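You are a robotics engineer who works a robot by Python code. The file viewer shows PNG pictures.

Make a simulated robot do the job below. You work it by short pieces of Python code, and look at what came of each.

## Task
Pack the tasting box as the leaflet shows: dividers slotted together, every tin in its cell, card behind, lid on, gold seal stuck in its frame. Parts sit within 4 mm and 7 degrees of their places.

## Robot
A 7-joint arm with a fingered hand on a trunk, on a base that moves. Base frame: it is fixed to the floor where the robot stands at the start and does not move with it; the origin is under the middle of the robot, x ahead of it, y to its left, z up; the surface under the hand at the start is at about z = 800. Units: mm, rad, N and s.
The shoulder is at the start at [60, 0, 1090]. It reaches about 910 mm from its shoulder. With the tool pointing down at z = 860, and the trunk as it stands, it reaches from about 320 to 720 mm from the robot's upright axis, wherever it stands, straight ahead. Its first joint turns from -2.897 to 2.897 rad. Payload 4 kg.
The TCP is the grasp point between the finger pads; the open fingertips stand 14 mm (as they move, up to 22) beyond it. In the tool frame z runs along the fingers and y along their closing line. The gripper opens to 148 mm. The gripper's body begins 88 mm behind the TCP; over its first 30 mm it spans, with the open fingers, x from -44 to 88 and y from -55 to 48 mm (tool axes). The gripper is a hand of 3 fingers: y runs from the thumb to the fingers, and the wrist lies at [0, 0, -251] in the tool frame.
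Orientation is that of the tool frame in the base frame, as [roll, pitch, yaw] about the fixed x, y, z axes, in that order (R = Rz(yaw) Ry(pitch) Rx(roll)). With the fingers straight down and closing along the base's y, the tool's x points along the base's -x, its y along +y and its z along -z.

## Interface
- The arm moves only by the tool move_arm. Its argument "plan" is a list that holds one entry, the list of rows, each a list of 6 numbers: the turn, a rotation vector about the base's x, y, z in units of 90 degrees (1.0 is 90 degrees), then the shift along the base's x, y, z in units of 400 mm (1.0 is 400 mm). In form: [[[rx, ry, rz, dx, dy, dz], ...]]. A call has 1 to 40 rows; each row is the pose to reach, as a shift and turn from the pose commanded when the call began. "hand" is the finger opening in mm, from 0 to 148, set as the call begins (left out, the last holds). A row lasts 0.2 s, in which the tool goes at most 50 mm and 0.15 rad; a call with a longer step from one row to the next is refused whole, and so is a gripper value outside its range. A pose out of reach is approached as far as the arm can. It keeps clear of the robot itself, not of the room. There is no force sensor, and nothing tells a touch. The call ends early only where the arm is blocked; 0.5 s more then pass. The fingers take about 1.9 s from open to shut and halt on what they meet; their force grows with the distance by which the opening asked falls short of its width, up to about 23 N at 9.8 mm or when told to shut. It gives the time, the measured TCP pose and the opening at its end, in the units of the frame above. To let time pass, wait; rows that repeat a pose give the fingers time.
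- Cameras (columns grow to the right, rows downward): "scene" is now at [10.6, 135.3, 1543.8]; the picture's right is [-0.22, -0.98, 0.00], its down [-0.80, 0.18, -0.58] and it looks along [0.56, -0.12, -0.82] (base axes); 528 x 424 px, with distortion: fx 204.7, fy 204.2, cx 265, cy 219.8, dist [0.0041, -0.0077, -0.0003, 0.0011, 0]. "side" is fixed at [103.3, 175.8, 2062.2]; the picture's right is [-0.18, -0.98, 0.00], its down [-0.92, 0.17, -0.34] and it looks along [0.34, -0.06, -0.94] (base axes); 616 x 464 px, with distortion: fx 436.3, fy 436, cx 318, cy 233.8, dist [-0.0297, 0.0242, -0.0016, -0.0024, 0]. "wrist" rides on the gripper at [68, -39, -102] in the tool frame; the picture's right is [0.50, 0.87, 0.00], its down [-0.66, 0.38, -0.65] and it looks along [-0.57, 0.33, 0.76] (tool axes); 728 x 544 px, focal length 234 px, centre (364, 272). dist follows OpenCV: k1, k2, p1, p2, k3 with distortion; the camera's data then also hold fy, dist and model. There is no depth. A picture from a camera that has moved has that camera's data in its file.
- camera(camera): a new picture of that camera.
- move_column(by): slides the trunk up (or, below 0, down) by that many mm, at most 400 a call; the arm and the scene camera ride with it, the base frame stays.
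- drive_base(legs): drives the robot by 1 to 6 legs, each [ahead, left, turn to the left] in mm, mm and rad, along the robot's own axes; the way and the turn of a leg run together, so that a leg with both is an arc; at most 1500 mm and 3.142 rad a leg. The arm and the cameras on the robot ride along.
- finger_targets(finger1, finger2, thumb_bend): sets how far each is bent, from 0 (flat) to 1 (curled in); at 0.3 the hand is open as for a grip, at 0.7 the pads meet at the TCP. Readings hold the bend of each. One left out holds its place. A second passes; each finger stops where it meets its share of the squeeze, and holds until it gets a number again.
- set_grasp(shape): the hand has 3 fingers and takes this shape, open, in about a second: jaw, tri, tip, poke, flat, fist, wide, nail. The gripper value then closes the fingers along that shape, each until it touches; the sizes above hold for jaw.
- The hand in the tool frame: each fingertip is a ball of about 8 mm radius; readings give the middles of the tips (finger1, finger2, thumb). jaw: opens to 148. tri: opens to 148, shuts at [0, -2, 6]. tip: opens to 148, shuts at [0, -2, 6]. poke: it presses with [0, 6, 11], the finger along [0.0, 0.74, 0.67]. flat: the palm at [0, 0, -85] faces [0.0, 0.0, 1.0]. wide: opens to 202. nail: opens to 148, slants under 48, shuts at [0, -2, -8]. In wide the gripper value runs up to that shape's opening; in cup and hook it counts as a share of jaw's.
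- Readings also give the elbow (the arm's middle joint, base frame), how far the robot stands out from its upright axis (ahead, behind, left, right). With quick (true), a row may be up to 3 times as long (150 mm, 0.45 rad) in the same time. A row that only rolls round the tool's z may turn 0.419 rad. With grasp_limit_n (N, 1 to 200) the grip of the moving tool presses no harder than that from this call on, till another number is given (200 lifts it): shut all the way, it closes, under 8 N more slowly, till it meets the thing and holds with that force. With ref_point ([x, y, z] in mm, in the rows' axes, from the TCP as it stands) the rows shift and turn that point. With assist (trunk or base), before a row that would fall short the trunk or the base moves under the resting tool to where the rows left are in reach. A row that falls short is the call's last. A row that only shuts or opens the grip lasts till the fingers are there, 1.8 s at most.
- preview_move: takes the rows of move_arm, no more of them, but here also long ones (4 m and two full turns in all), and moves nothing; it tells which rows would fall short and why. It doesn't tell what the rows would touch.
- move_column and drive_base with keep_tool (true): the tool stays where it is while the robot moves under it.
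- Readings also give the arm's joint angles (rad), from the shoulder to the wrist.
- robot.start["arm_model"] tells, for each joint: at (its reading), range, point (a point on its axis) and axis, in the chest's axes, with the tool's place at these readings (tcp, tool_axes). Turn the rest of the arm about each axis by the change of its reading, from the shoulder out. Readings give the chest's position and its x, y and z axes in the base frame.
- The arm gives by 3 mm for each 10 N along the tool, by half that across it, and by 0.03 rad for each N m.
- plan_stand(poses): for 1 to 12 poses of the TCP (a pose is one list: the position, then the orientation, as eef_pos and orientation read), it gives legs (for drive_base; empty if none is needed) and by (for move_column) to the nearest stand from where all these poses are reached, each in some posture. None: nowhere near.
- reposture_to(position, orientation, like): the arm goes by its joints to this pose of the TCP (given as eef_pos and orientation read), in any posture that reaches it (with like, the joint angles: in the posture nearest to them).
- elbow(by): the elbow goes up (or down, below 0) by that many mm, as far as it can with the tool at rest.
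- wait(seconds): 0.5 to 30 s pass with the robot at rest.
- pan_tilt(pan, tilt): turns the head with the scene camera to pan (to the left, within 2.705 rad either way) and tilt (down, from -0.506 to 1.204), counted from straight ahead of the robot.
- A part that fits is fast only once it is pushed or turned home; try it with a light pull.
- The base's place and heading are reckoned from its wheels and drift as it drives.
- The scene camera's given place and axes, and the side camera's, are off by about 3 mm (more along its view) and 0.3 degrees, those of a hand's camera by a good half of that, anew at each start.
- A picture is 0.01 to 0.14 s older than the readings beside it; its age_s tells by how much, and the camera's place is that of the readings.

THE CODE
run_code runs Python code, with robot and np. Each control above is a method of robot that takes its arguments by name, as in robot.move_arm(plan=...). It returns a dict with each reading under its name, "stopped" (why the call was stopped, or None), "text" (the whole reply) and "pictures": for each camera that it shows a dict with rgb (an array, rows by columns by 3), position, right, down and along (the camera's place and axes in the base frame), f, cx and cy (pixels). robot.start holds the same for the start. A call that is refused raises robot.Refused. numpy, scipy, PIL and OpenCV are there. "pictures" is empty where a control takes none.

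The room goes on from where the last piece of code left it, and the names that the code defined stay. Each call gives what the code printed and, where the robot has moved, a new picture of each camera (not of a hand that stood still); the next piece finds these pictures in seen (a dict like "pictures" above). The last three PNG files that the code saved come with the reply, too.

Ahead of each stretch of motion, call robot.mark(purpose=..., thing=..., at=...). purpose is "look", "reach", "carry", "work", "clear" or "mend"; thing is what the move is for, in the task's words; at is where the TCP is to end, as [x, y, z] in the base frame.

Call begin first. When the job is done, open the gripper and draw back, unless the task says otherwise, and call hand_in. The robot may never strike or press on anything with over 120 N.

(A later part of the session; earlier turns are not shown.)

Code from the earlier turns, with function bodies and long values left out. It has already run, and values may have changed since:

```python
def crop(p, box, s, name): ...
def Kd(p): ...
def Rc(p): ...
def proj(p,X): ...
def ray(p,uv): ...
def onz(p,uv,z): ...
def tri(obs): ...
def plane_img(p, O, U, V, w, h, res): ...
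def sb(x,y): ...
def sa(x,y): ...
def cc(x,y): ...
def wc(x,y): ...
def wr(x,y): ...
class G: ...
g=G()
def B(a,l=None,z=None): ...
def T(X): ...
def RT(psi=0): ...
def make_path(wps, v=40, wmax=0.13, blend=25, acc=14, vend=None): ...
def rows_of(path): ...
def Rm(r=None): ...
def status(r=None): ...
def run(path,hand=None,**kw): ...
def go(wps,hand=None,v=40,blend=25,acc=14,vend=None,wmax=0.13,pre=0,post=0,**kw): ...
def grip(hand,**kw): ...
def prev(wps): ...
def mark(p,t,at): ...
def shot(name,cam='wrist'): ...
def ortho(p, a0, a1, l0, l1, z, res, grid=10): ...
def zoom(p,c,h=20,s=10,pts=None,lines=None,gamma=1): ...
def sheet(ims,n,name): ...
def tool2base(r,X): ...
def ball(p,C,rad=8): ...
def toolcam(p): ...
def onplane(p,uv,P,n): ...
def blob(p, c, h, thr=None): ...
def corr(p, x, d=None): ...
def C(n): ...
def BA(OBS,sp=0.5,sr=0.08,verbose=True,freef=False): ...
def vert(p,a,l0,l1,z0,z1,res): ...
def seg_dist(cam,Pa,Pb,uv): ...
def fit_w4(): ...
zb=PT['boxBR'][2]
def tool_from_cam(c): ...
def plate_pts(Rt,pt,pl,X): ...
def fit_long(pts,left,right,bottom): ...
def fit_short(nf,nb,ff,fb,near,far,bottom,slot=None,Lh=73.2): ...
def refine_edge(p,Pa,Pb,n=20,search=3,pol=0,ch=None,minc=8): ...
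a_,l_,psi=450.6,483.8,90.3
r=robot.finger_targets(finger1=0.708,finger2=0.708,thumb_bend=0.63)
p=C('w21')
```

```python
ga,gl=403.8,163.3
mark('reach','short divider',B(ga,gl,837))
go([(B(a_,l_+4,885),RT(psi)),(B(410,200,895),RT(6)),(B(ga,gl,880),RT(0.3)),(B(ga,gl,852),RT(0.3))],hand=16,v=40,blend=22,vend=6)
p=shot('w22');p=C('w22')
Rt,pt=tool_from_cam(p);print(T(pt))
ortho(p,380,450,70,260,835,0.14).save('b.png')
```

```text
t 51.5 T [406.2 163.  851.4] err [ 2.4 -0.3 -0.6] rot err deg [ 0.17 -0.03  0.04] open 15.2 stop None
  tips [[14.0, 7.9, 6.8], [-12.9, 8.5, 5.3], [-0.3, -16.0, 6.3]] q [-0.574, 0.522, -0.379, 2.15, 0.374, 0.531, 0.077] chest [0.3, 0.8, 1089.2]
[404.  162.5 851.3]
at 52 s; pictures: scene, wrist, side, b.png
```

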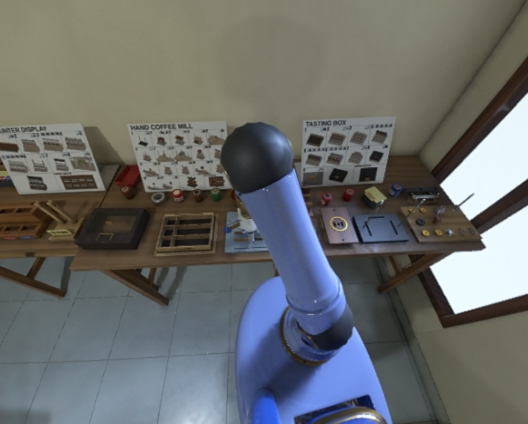

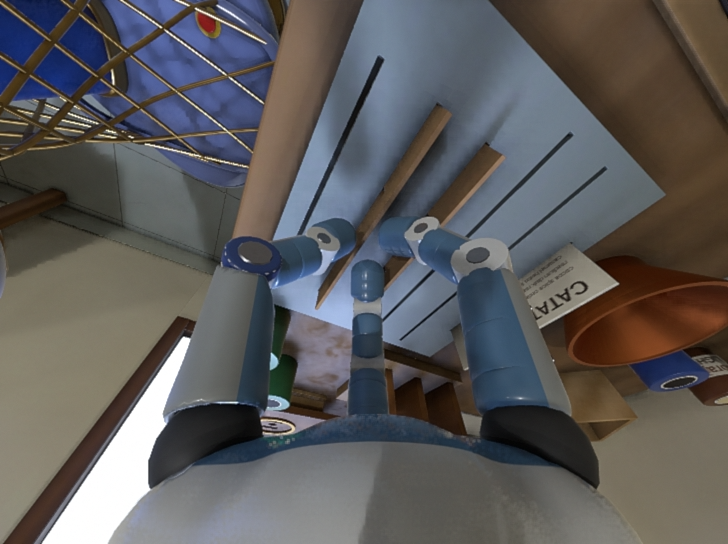

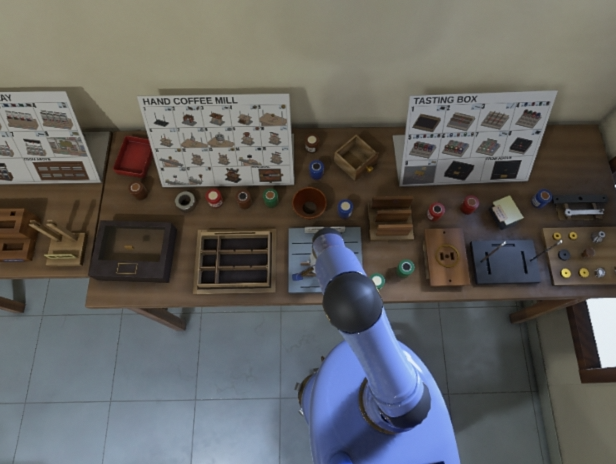

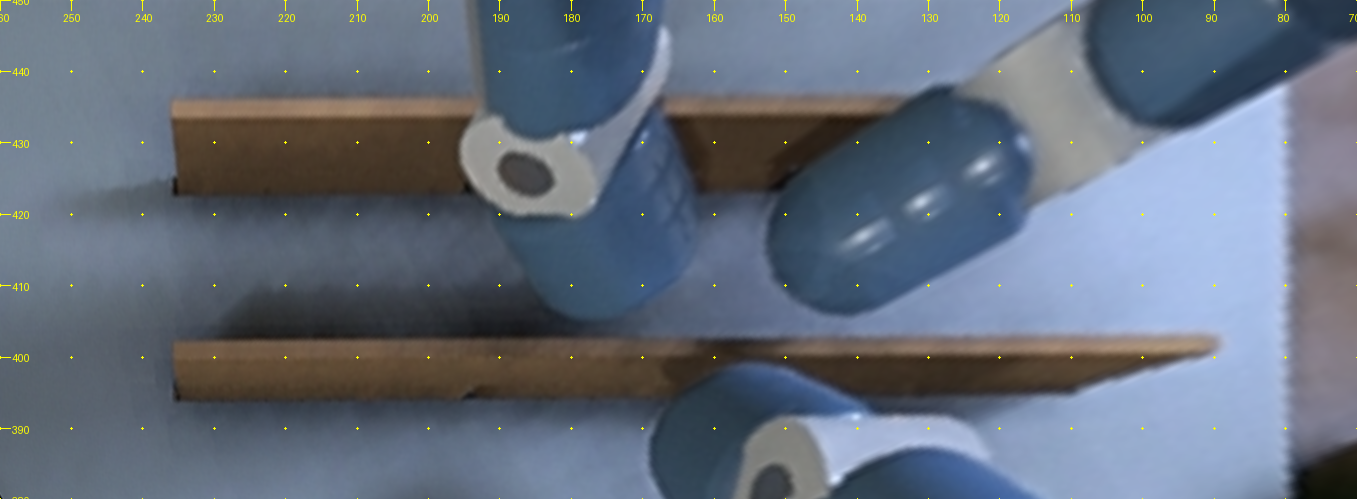

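```python
ga,gl=404.0,163.3
go([(B(ga,gl,837.3),RT(0.3))],v=12,acc=6,vend=4)
grip(0)
a_,l_,psi=450.8,433.6,90.3
mark('carry','short divider',B(a_,l_,835.5))
go([(B(ga,gl,865),RT(0.3)),(B(ga+3,gl+8,900),RT(2)),(B(445,400,905),RT(85)),(B(a_,l_,893),RT(psi)),(B(a_,l_,873),RT(psi))],v=38,blend=18,acc=6,vend=5)
p=shot('w23');p=C('w23')
Rt,pt=tool_from_cam(p);print(T(pt))
ortho(p,365,545,315,550,zb,0.17).save('b.png')
sheet([zoom(p,(450,118),18,14),zoom(p,(319,308),24,10,gamma=0.8),zoom(p,(382,200),18,14)],3,'a.png')
```

```text
t 52.6 T [404.  163.3 837.8] err [-0.   0.   0.5] rot err deg [ 0.17 -0.03  0.04] open 15.2 stop None
  tips [[14.0, 7.9, 6.8], [-12.9, 8.5, 5.3], [-0.3, -16.0, 6.3]] q [-0.553, 0.557, -0.351, 2.154, 0.396, 0.492, 0.058] chest [0.3, 0.8, 1089.2]
t 53.7 T [404.  163.1 838. ] err [ 0.  -0.2  0.7] rot err deg [ 0.17 -0.03  0.04] open 1.5 stop None
  tips [[4.6, 4.0, 4.9], [-6.2, 4.3, 6.4], [0.3, -8.9, 4.2]] q [-0.552, 0.555, -0.351, 2.154, 0.396, 0.492, 0.058] chest [0.3, 0.7, 1089.2]
t 58.4 T [450.4 432.4 872.6] err [-0.4 -1.2 -0.4] rot err deg [ 0.21  0.06 -0.  ] open 1.3 stop None
  tips [[4.6, 4.0, 4.9], [-4.9, 3.6, 5.1], [-0.3, -7.4, 4.6]] q [-0.651, 0.897, 0.012, 1.255, -0.007, 0.99, -0.747] chest [0.3, 0.8, 1089.2]
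[449.5 433.  874.3]
at 58 s; pictures: scene, wrist, side, b.png, a.png
```

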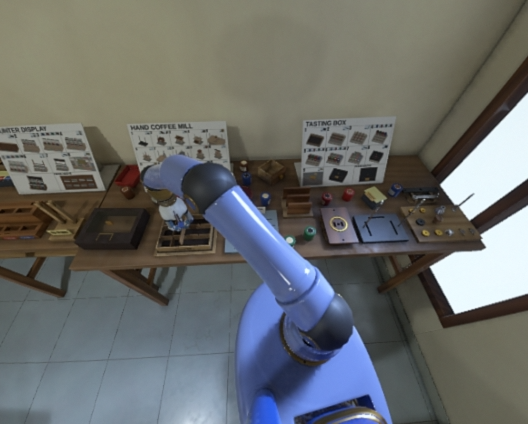

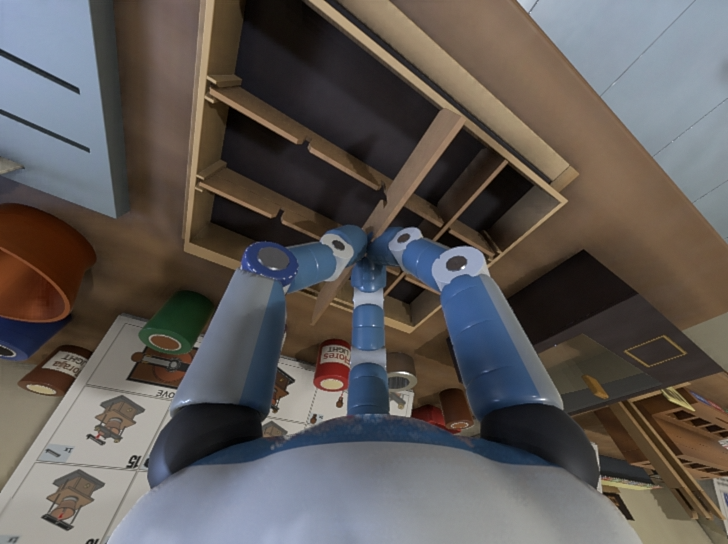

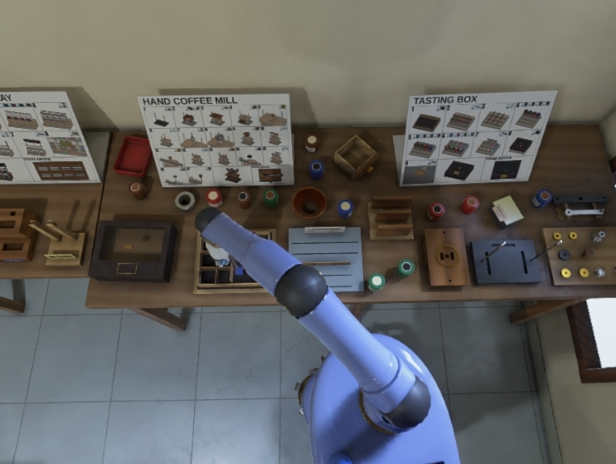

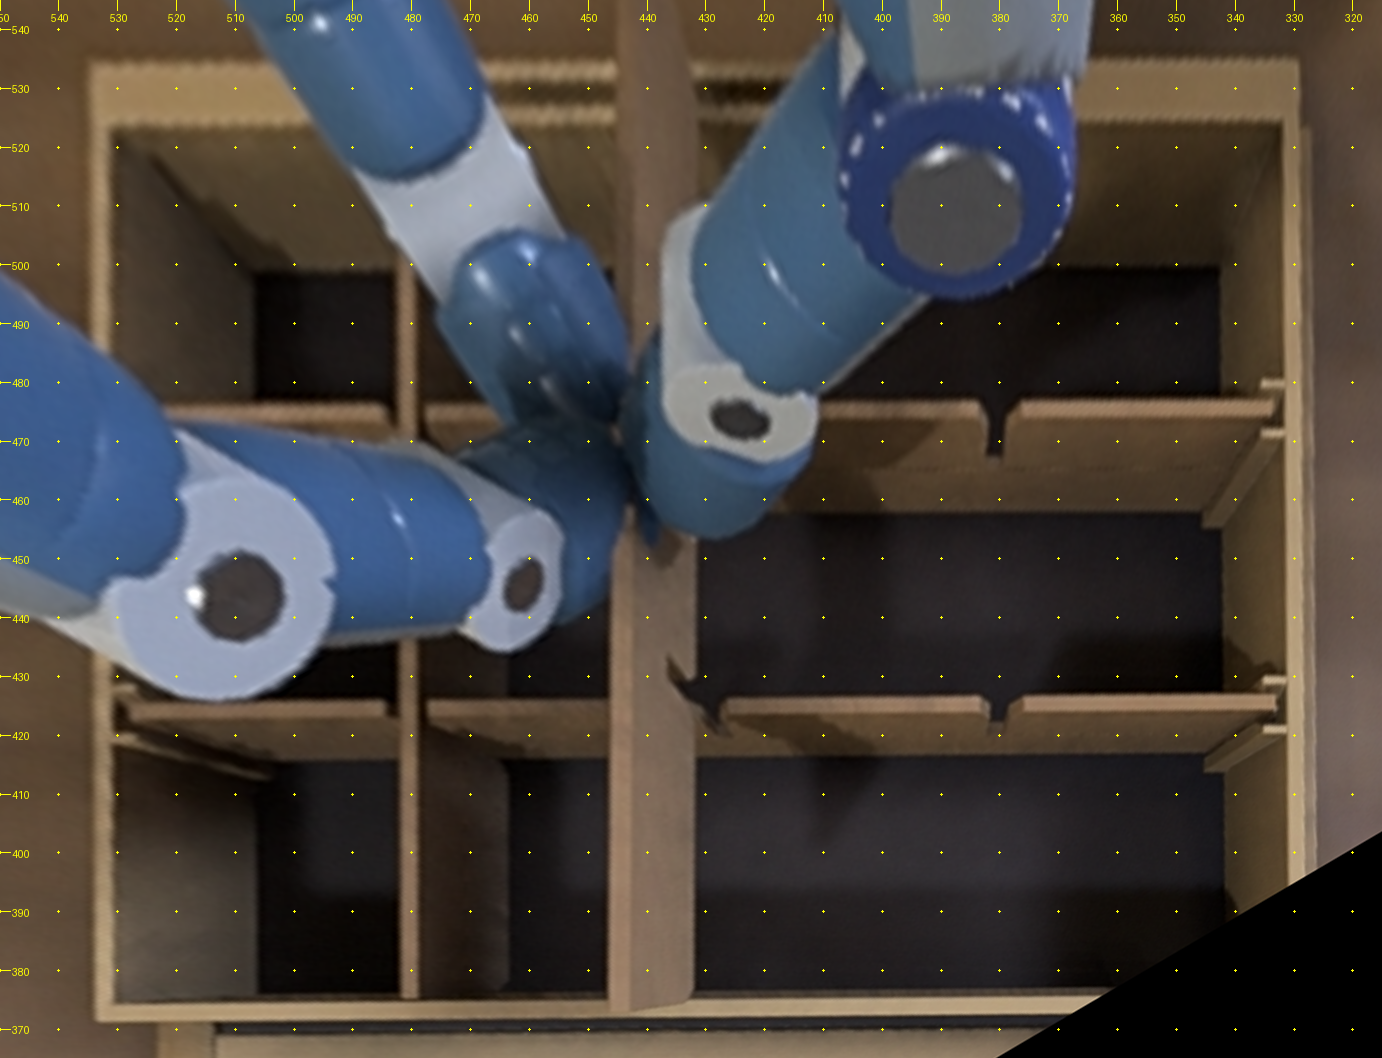

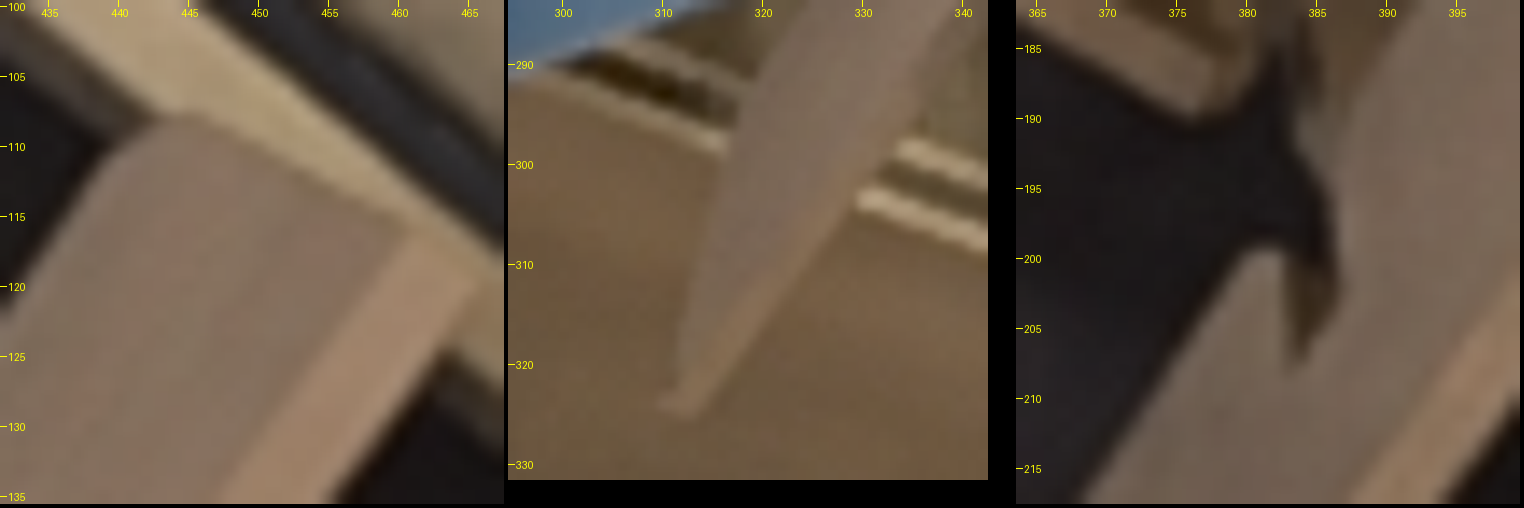

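```python
plate=fit_short((461,115.8),(465.8,119.4),(310.6,324),(313.3,325.4),[(444.2,107.8),(452,111.6)],[(311.6,319),(316.3,298)],[(439,110.8),(433,120),(380,199),(368.3,217),(321,288)],[(386.7,203),(383.3,208.3)])
Rt,pt=tool_from_cam(C('w23'));print(T(pt),T(plate_pts(Rt,pt,plate,[[73.2,0,28.4],[0,0,28.4],[-73.2,0,28.4],[73.2,0,0],[0,0,0],[-73.2,0,0]])))
```

```text
[ 0.48 -2.49  1.03  0.09  0.17  0.45] [0.09 0.16 0.33 0.3  0.29 0.11] [ 0.1  0.  -0.2  0.2 -0.2  0.2  0.1 -0.2 -0.1 -0.1  0.1  0.4 -0.1 -0.2
  0.3  0.1  0.3  0.1 -0.1]
[449.5 433.  874.3] [[375.6 430.7 845.3]
 [448.8 430.5 844.9]
 [522.  430.3 844.4]
 [375.8 430.7 873.7]
 [449.  430.5 873.3]
 [522.2 430.3 872.8]]
at 58 s; pictures: none, as the robot has not moved
```

```python
a_,l_,psi=451.4,433.6,90.7
go([(B(a_,l_,867),RT(psi)),(B(a_,l_,835.2),RT(psi))],v=7,acc=3,blend=3)
p=shot('w24');p=C('w24')
Rt,pt=tool_from_cam(p);print(T(pt))
ortho(p,365,545,315,550,zb,0.17).save('b.png')
crop(p,(250,40,560,380),3.6,'a.png')
```

```text
t 60.2 T [451.5 434.1 837.3] err [0.1 0.5 2.1] rot err deg [ 0.15  0.12 -0.06] open 1.3 stop None
  tips [[4.6, 4.0, 4.9], [-4.9, 3.6, 5.1], [-0.3, -7.4, 4.6]] q [-0.667, 0.962, -0.016, 1.251, 0.019, 0.927, -0.771] chest [0.1, 0.6, 1089.3]
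[449.7 435.2 836.5]
at 60 s; pictures: scene, wrist, side, b.png, a.png
```

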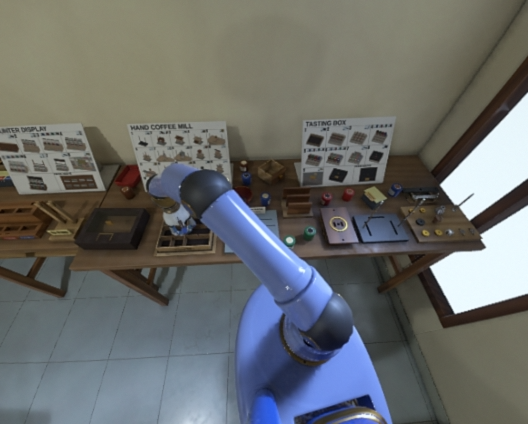

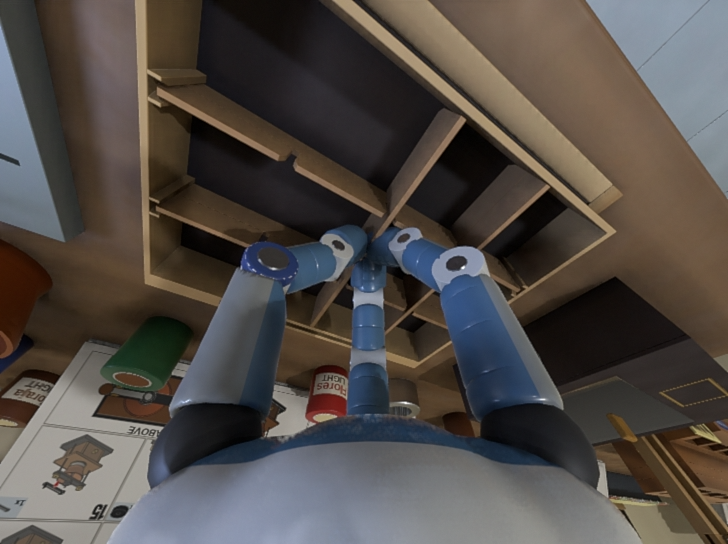

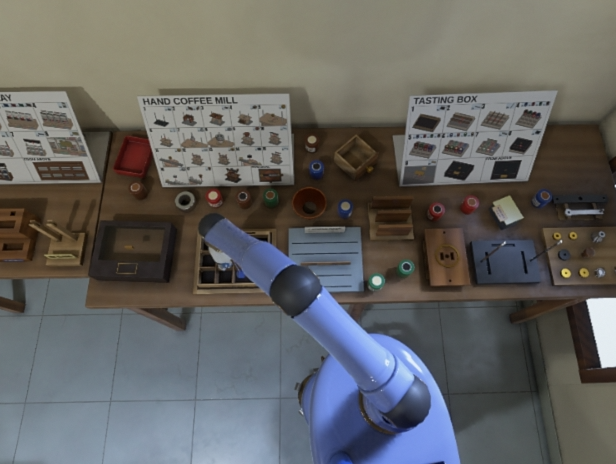

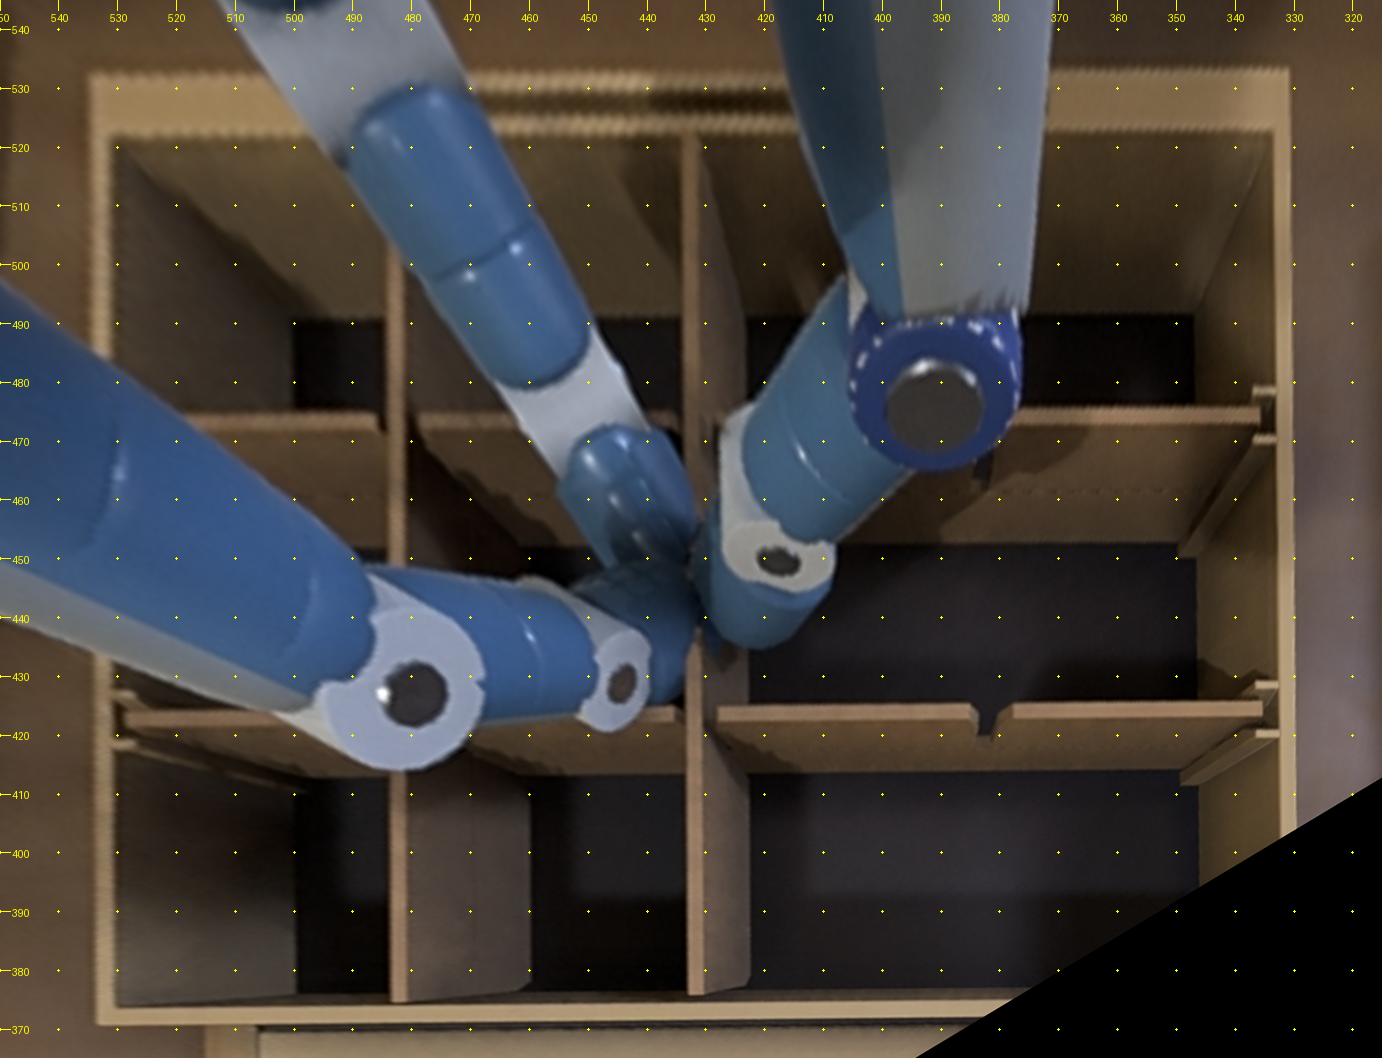

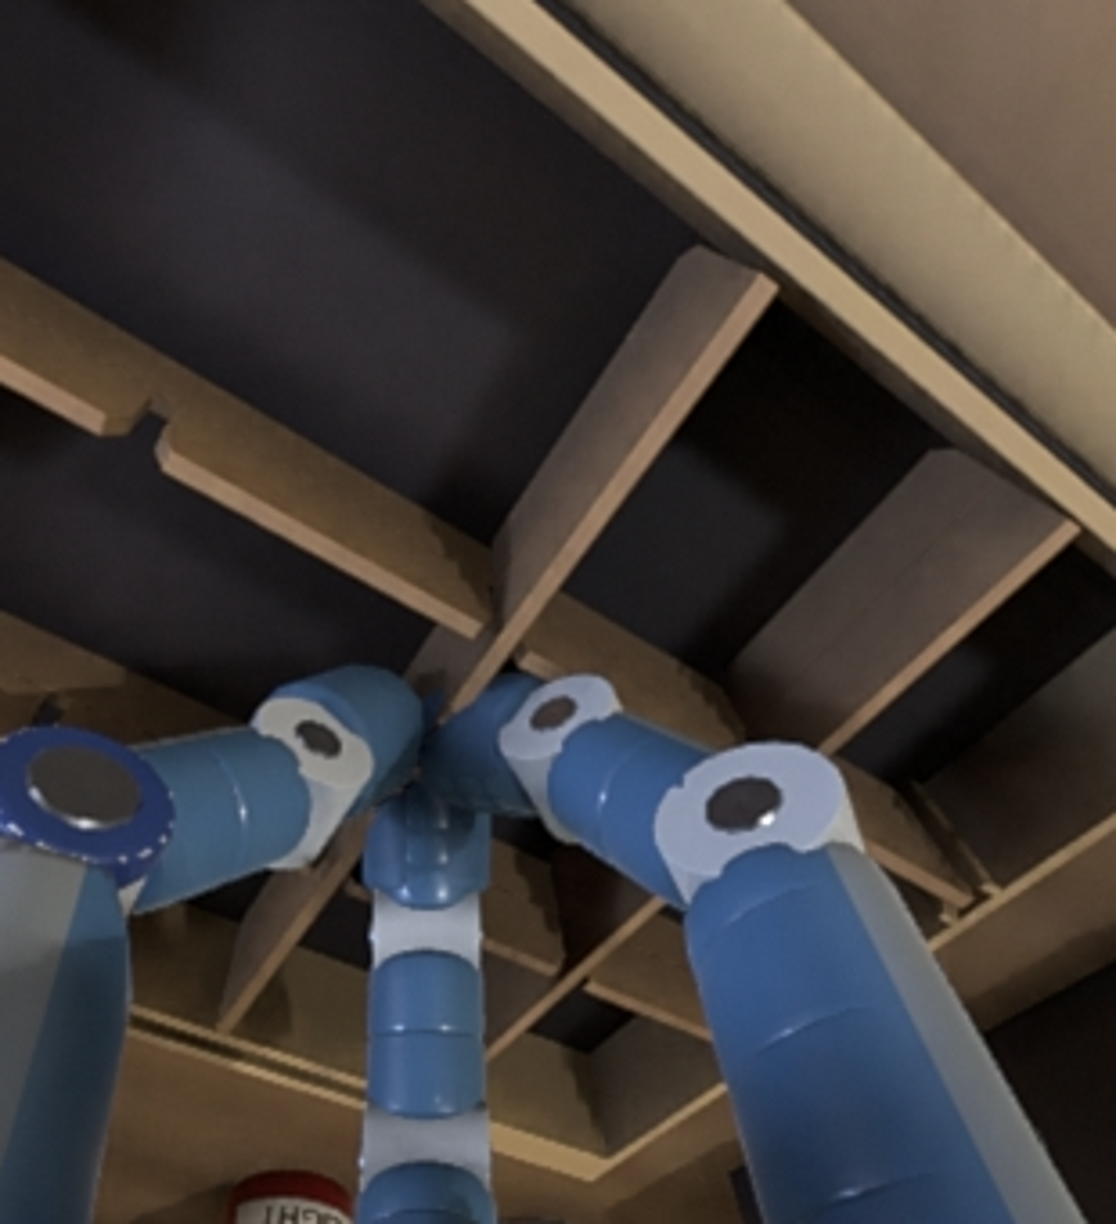

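```python
def let_go_short(a_,l_,psi):
    mark('clear','short divider',B(a_,l_+4.5,850))
    r=robot.finger_targets(finger1=0.706,finger2=0.706,thumb_bend=0.63);g.last=r;status(r)
    run([(B(a_,l_+2.5,836.5),RT(psi)),(B(a_,l_+4.5,838),RT(psi)),(B(a_,l_+4.5,842),RT(psi)),(B(a_,l_+4.5,850),RT(psi))])
let_go_short(a_,l_,psi)
p=shot('w25');p=C('w25')
ortho(p,365,545,315,550,zb,0.17).save('b.png')
```

```text
t 61.6 T [451.4 434.4 835.7] err [0.  0.8 0.5] rot err deg [ 0.26  0.23 -0.06] open 9.9 stop None
  tips [[7.4, 4.5, 7.5], [-7.5, 4.0, 6.4], [-0.5, -19.7, 5.4]] q [-0.665, 0.963, -0.014, 1.253, 0.021, 0.925, -0.773] chest [0.2, 0.8, 1089.2]
t 62.9 T [450.7 438.4 848.5] err [-0.7  0.3 -1.5] rot err deg [0.03 0.12 0.11] open 10.5 stop None
  tips [[8.3, 4.5, 6.0], [-7.5, 4.0, 6.4], [0.2, -22.1, 5.9]] q [-0.67, 0.951, -0.014, 1.23, 0.017, 0.962, -0.766] chest [0.3, 0.8, 1089.2]
at 63 s; pictures: scene, wrist, side, b.png
```

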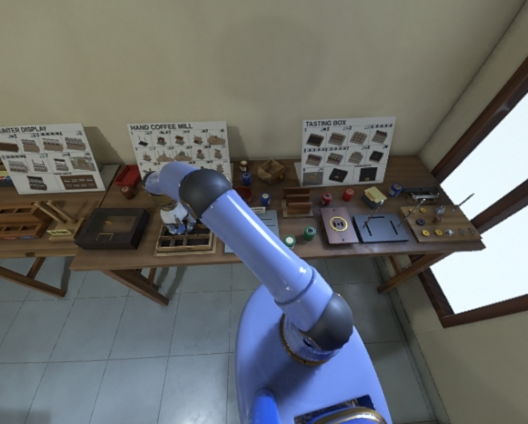

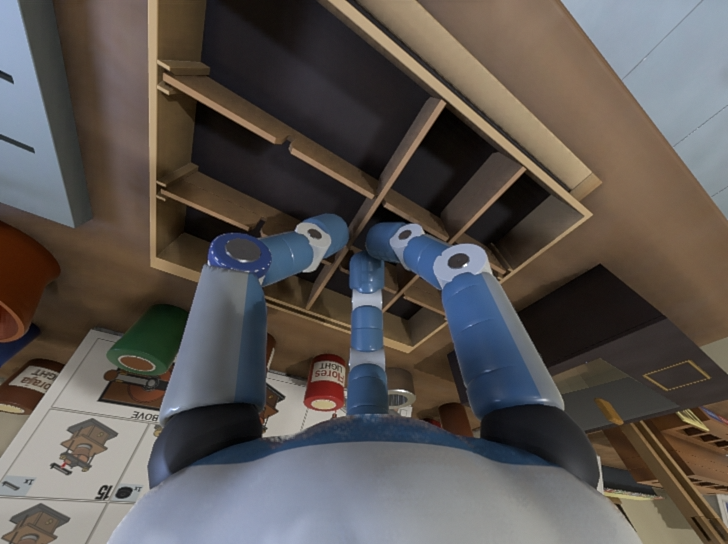

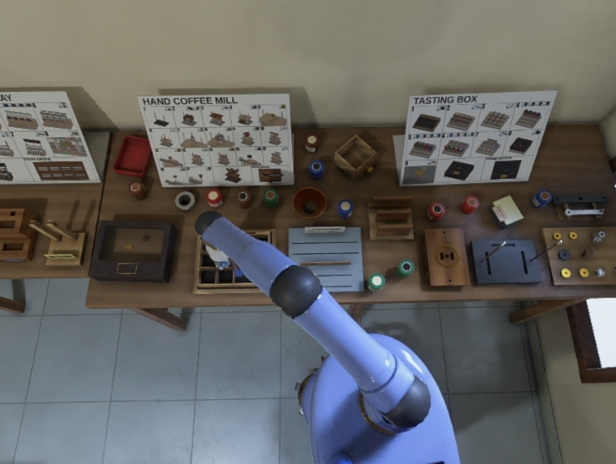

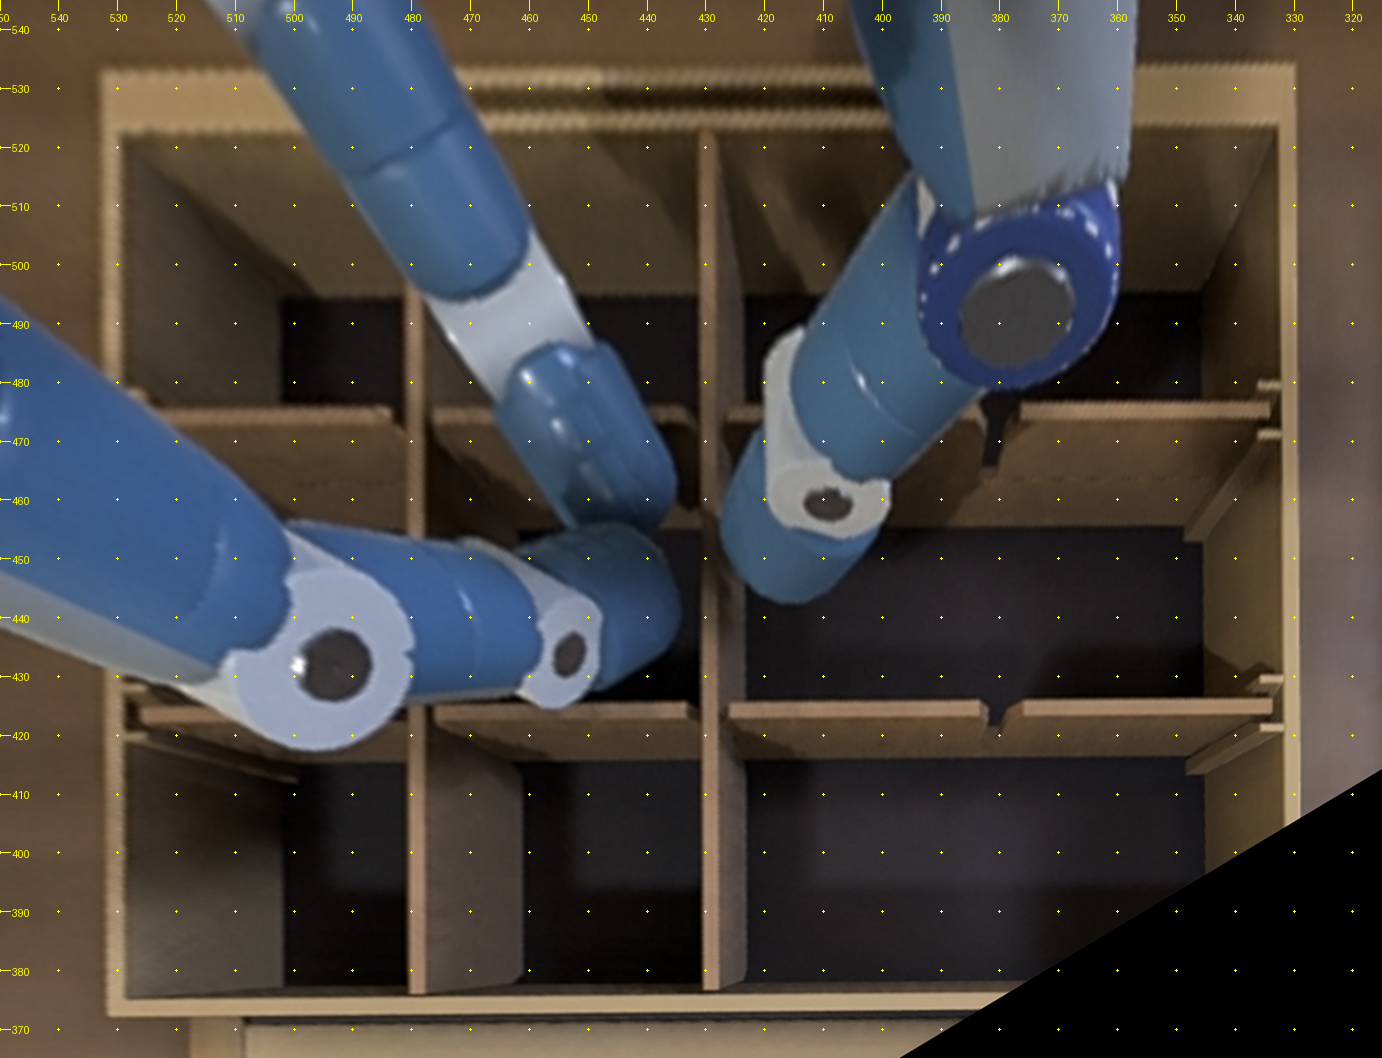

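```python
ga,gl=437.7,163.3
mark('reach','short divider',B(ga,gl,837.3))
go([(B(a_,l_+4,885),RT(psi)),(B(440,200,892),RT(6)),(B(ga,gl,878),RT(0.3)),(B(ga,gl,837.3),RT(0.3))],hand=16,v=40,blend=20,vend=3)
p=shot('w26');p=C('w26')
Rt,pt=tool_from_cam(p);print(T(pt))
ortho(p,400,470,70,260,835,0.14).save('b.png')
```

```text
t 67.7 T [438.7 164.4 836. ] err [ 1.   1.1 -1.3] rot err deg [ 0.17  0.03 -0.07] open 15.3 stop None
  tips [[14.0, 7.7, 5.8], [-14.2, 8.2, 6.4], [0.2, -16.2, 5.2]] q [-0.511, 0.618, -0.351, 2.037, 0.393, 0.55, 0.042] chest [0.1, -1.0, 1089.5]
[437.3 164.5 835.4]
at 68 s; pictures: scene, wrist, side, b.png
```

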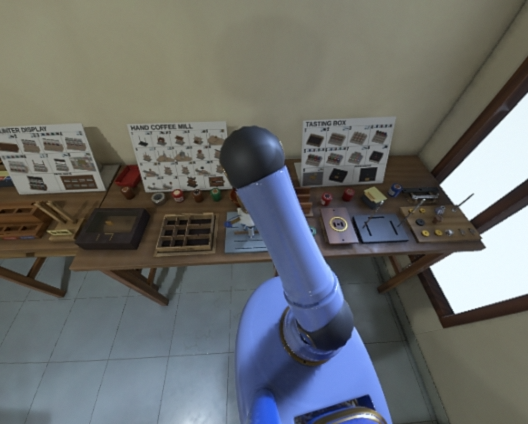

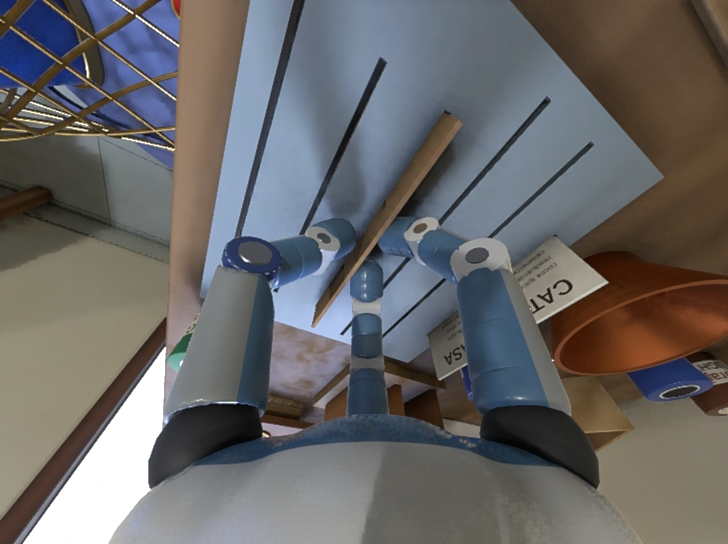

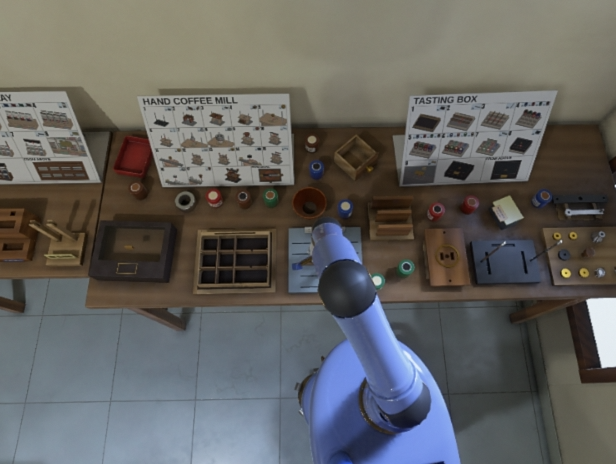

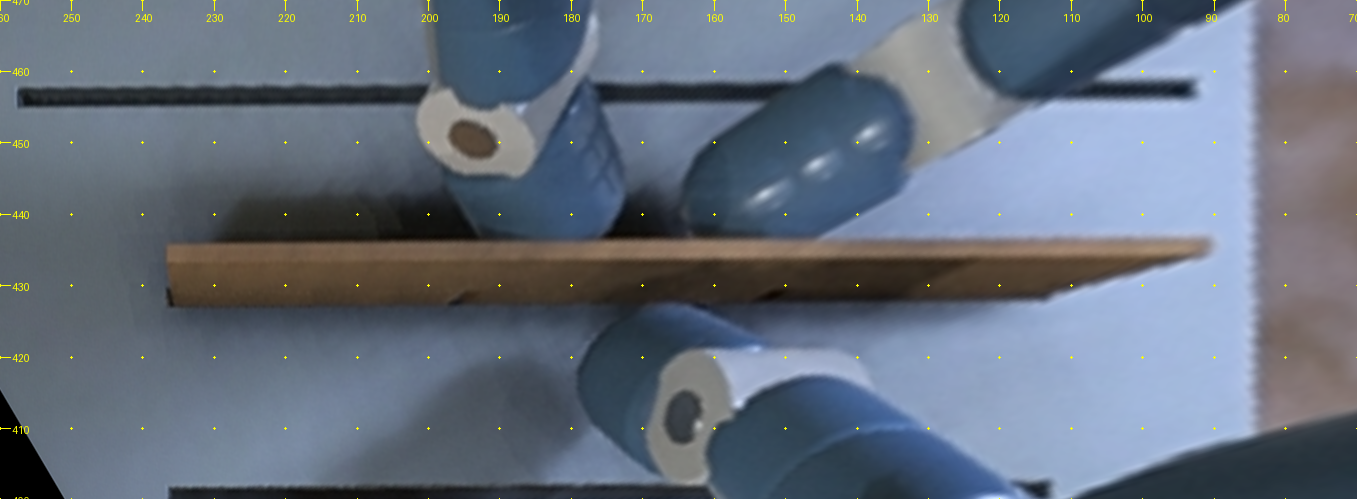

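```python
grip(0)
a_,l_,psi=450.8,383.8,90.5
mark('carry','short divider',B(a_,l_,835))
go([(B(ga,gl,865),RT(0.3)),(B(ga+2,gl+8,900),RT(2)),(B(448,360,905),RT(85)),(B(a_,l_,893),RT(psi)),(B(a_,l_,872),RT(psi))],v=38,blend=18,acc=6,vend=5)
p=shot('w27');p=C('w27')
Rt,pt=tool_from_cam(p);print(T(pt))
ortho(p,365,545,315,550,zb,0.17).save('b.png')
sheet([zoom(p,(450,118),18,14),zoom(p,(319,308),24,10,gamma=0.8),zoom(p,(382,200),18,14)],3,'a.png')
```

```text
t 68.8 T [438.7 164.3 836.2] err [ 1.   1.  -1.1] rot err deg [ 0.17 -0.09 -0.07] open 1.7 stop None
  tips [[6.0, 4.1, 5.0], [-5.3, 4.1, 6.1], [-0.2, -9.6, 6.1]] q [-0.511, 0.616, -0.351, 2.037, 0.393, 0.55, 0.042] chest [-0.1, -1.0, 1089.5]
t 73.5 T [452.1 384.3 871.6] err [ 1.3  0.5 -0.4] rot err deg [ 0.27 -0.23  0.03] open 1.9 stop None
  tips [[5.0, 4.0, 4.8], [-4.6, 3.9, 4.7], [0.7, -7.9, 4.9]] q [-0.611, 0.799, -0.024, 1.456, 0.023, 0.878, -0.834] chest [-0.0, -1.0, 1089.6]
[450.6 384.5 871.7]
at 73 s; pictures: scene, wrist, side, b.png, a.png
```

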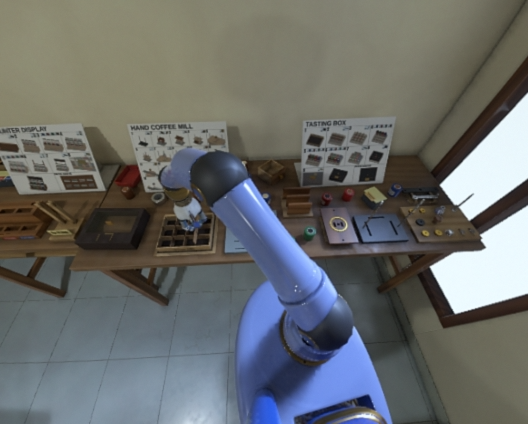

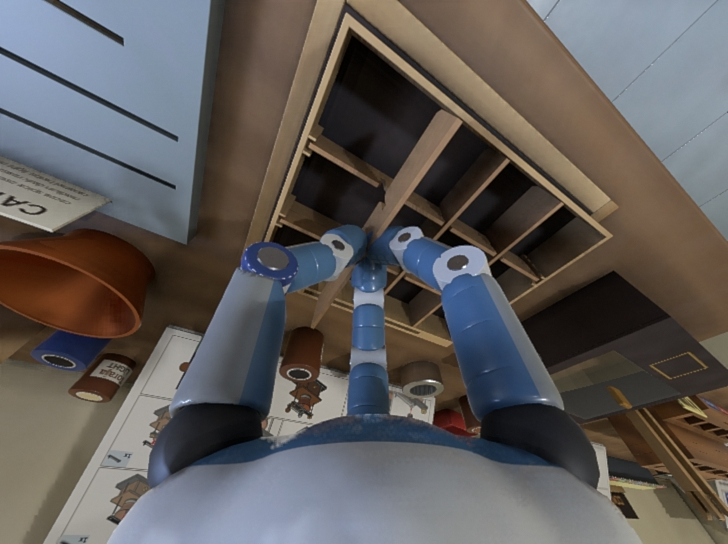

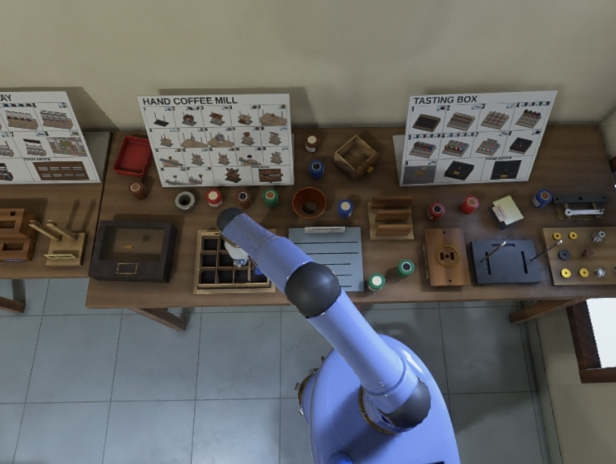

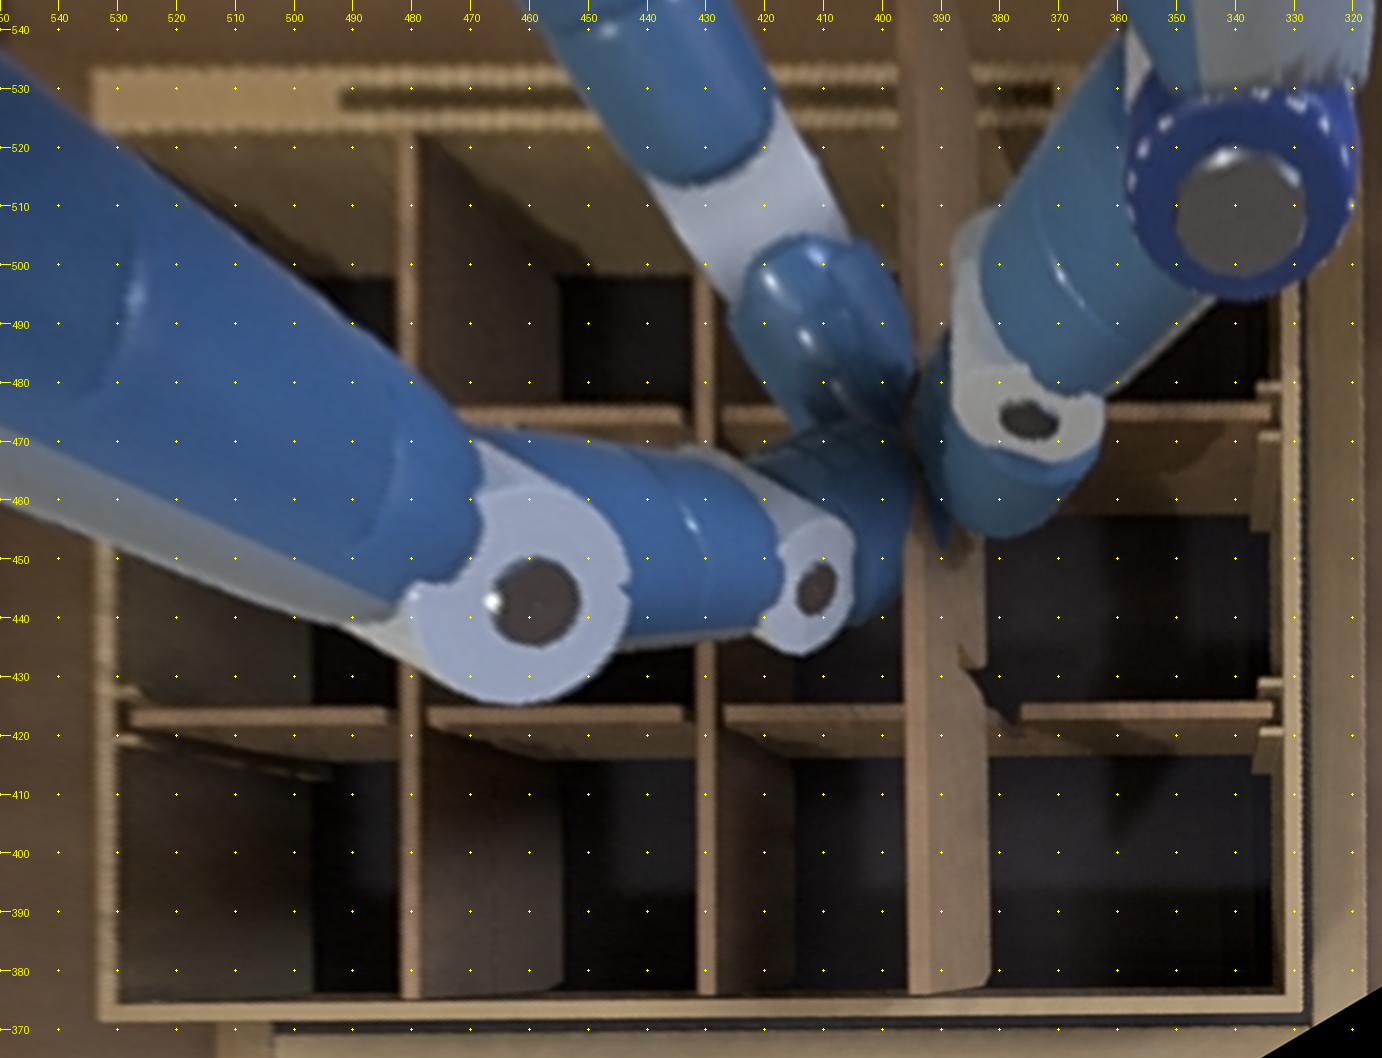

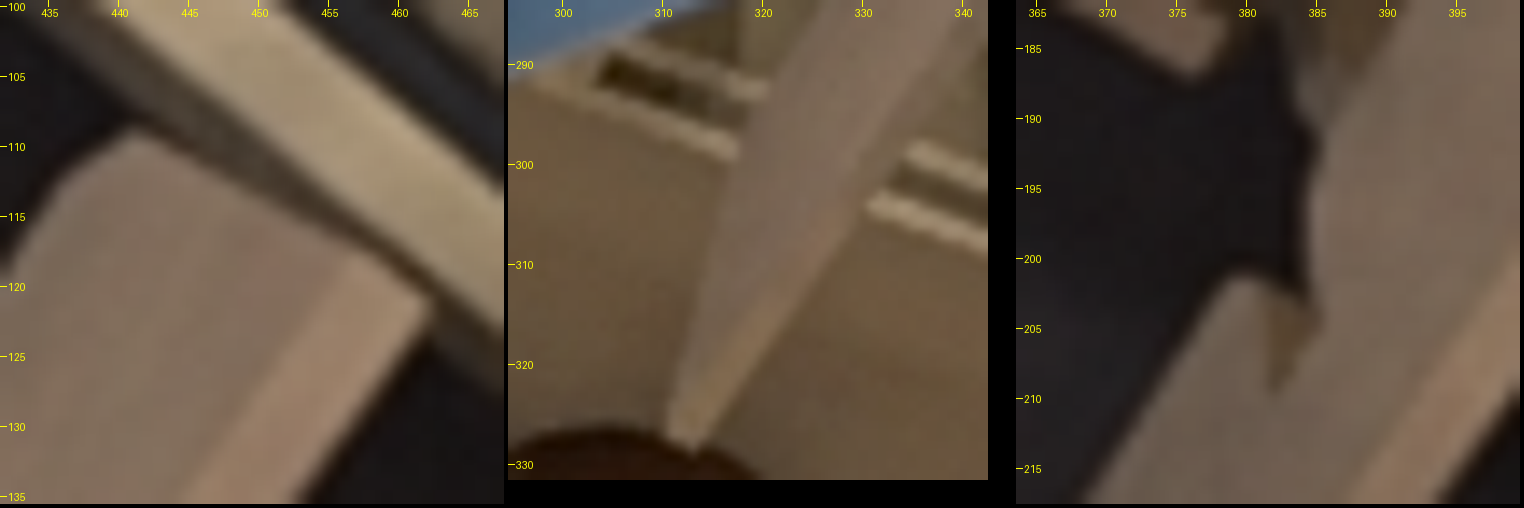

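```python
plate=fit_short((457.3,117.4),(462.3,121),(310.4,327.3),(313.3,328.9),[(441.3,108.7),(450,113.5)],[(311,322),(316.7,300)],[(436.3,112),(432.5,118),(378.8,201.2),(368.7,217),(322,287)],[(385.5,204.7),(381.9,210.2)])
Rt,pt=tool_from_cam(C('w27'));print(T(pt),T(plate_pts(Rt,pt,plate,[[73.2,0,28.4],[0,0,28.4],[-73.2,0,28.4],[73.2,0,0],[0,0,0],[-73.2,0,0]])))
```

```text
[-0.5  -2.78 -0.43 -0.05 -0.13 -0.22] [0.09 0.15 0.33 0.29 0.28 0.11] [ 0.4 -0.2  0.  -0.1 -0.2 -0.  -0.1 -0.7  0.4 -0.1 -0.3  0.8 -0.1 -0.1
 -0.  -0.1  1.3 -0.4  0.4]
[450.6 384.5 871.7] [[378.1 381.  843.2]
 [451.3 381.8 843.7]
 [524.5 382.7 844.2]
 [377.9 380.8 871.6]
 [451.1 381.7 872.1]
 [524.3 382.6 872.6]]
at 73 s; pictures: none, as the robot has not moved
```

```python
a_,l_,psi=449.2,382.1,90.15
go([(B(a_,l_,866),RT(psi)),(B(a_,l_,834.0),RT(psi))],v=7,acc=3,blend=3)
p=shot('w28');p=C('w28')
Rt,pt=tool_from_cam(p);print(T(pt))
ortho(p,365,545,315,550,zb,0.17).save('b.png')
crop(p,(250,0,640,380),3.2,'a.png')
```

```text
t 75.2 T [448.5 382.8 835.9] err [-0.7  0.7  1.9] rot err deg [ 0.03 -0.11 -0.02] open 2.1 stop None
  tips [[5.0, 4.0, 4.8], [-4.6, 3.9, 4.7], [0.7, -7.9, 4.9]] q [-0.611, 0.86, -0.021, 1.471, 0.021, 0.808, -0.826] chest [-0.2, -1.2, 1089.7]
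[448.9 383.1 837.2]
at 76 s; pictures: scene, wrist, side, b.png, a.png
```

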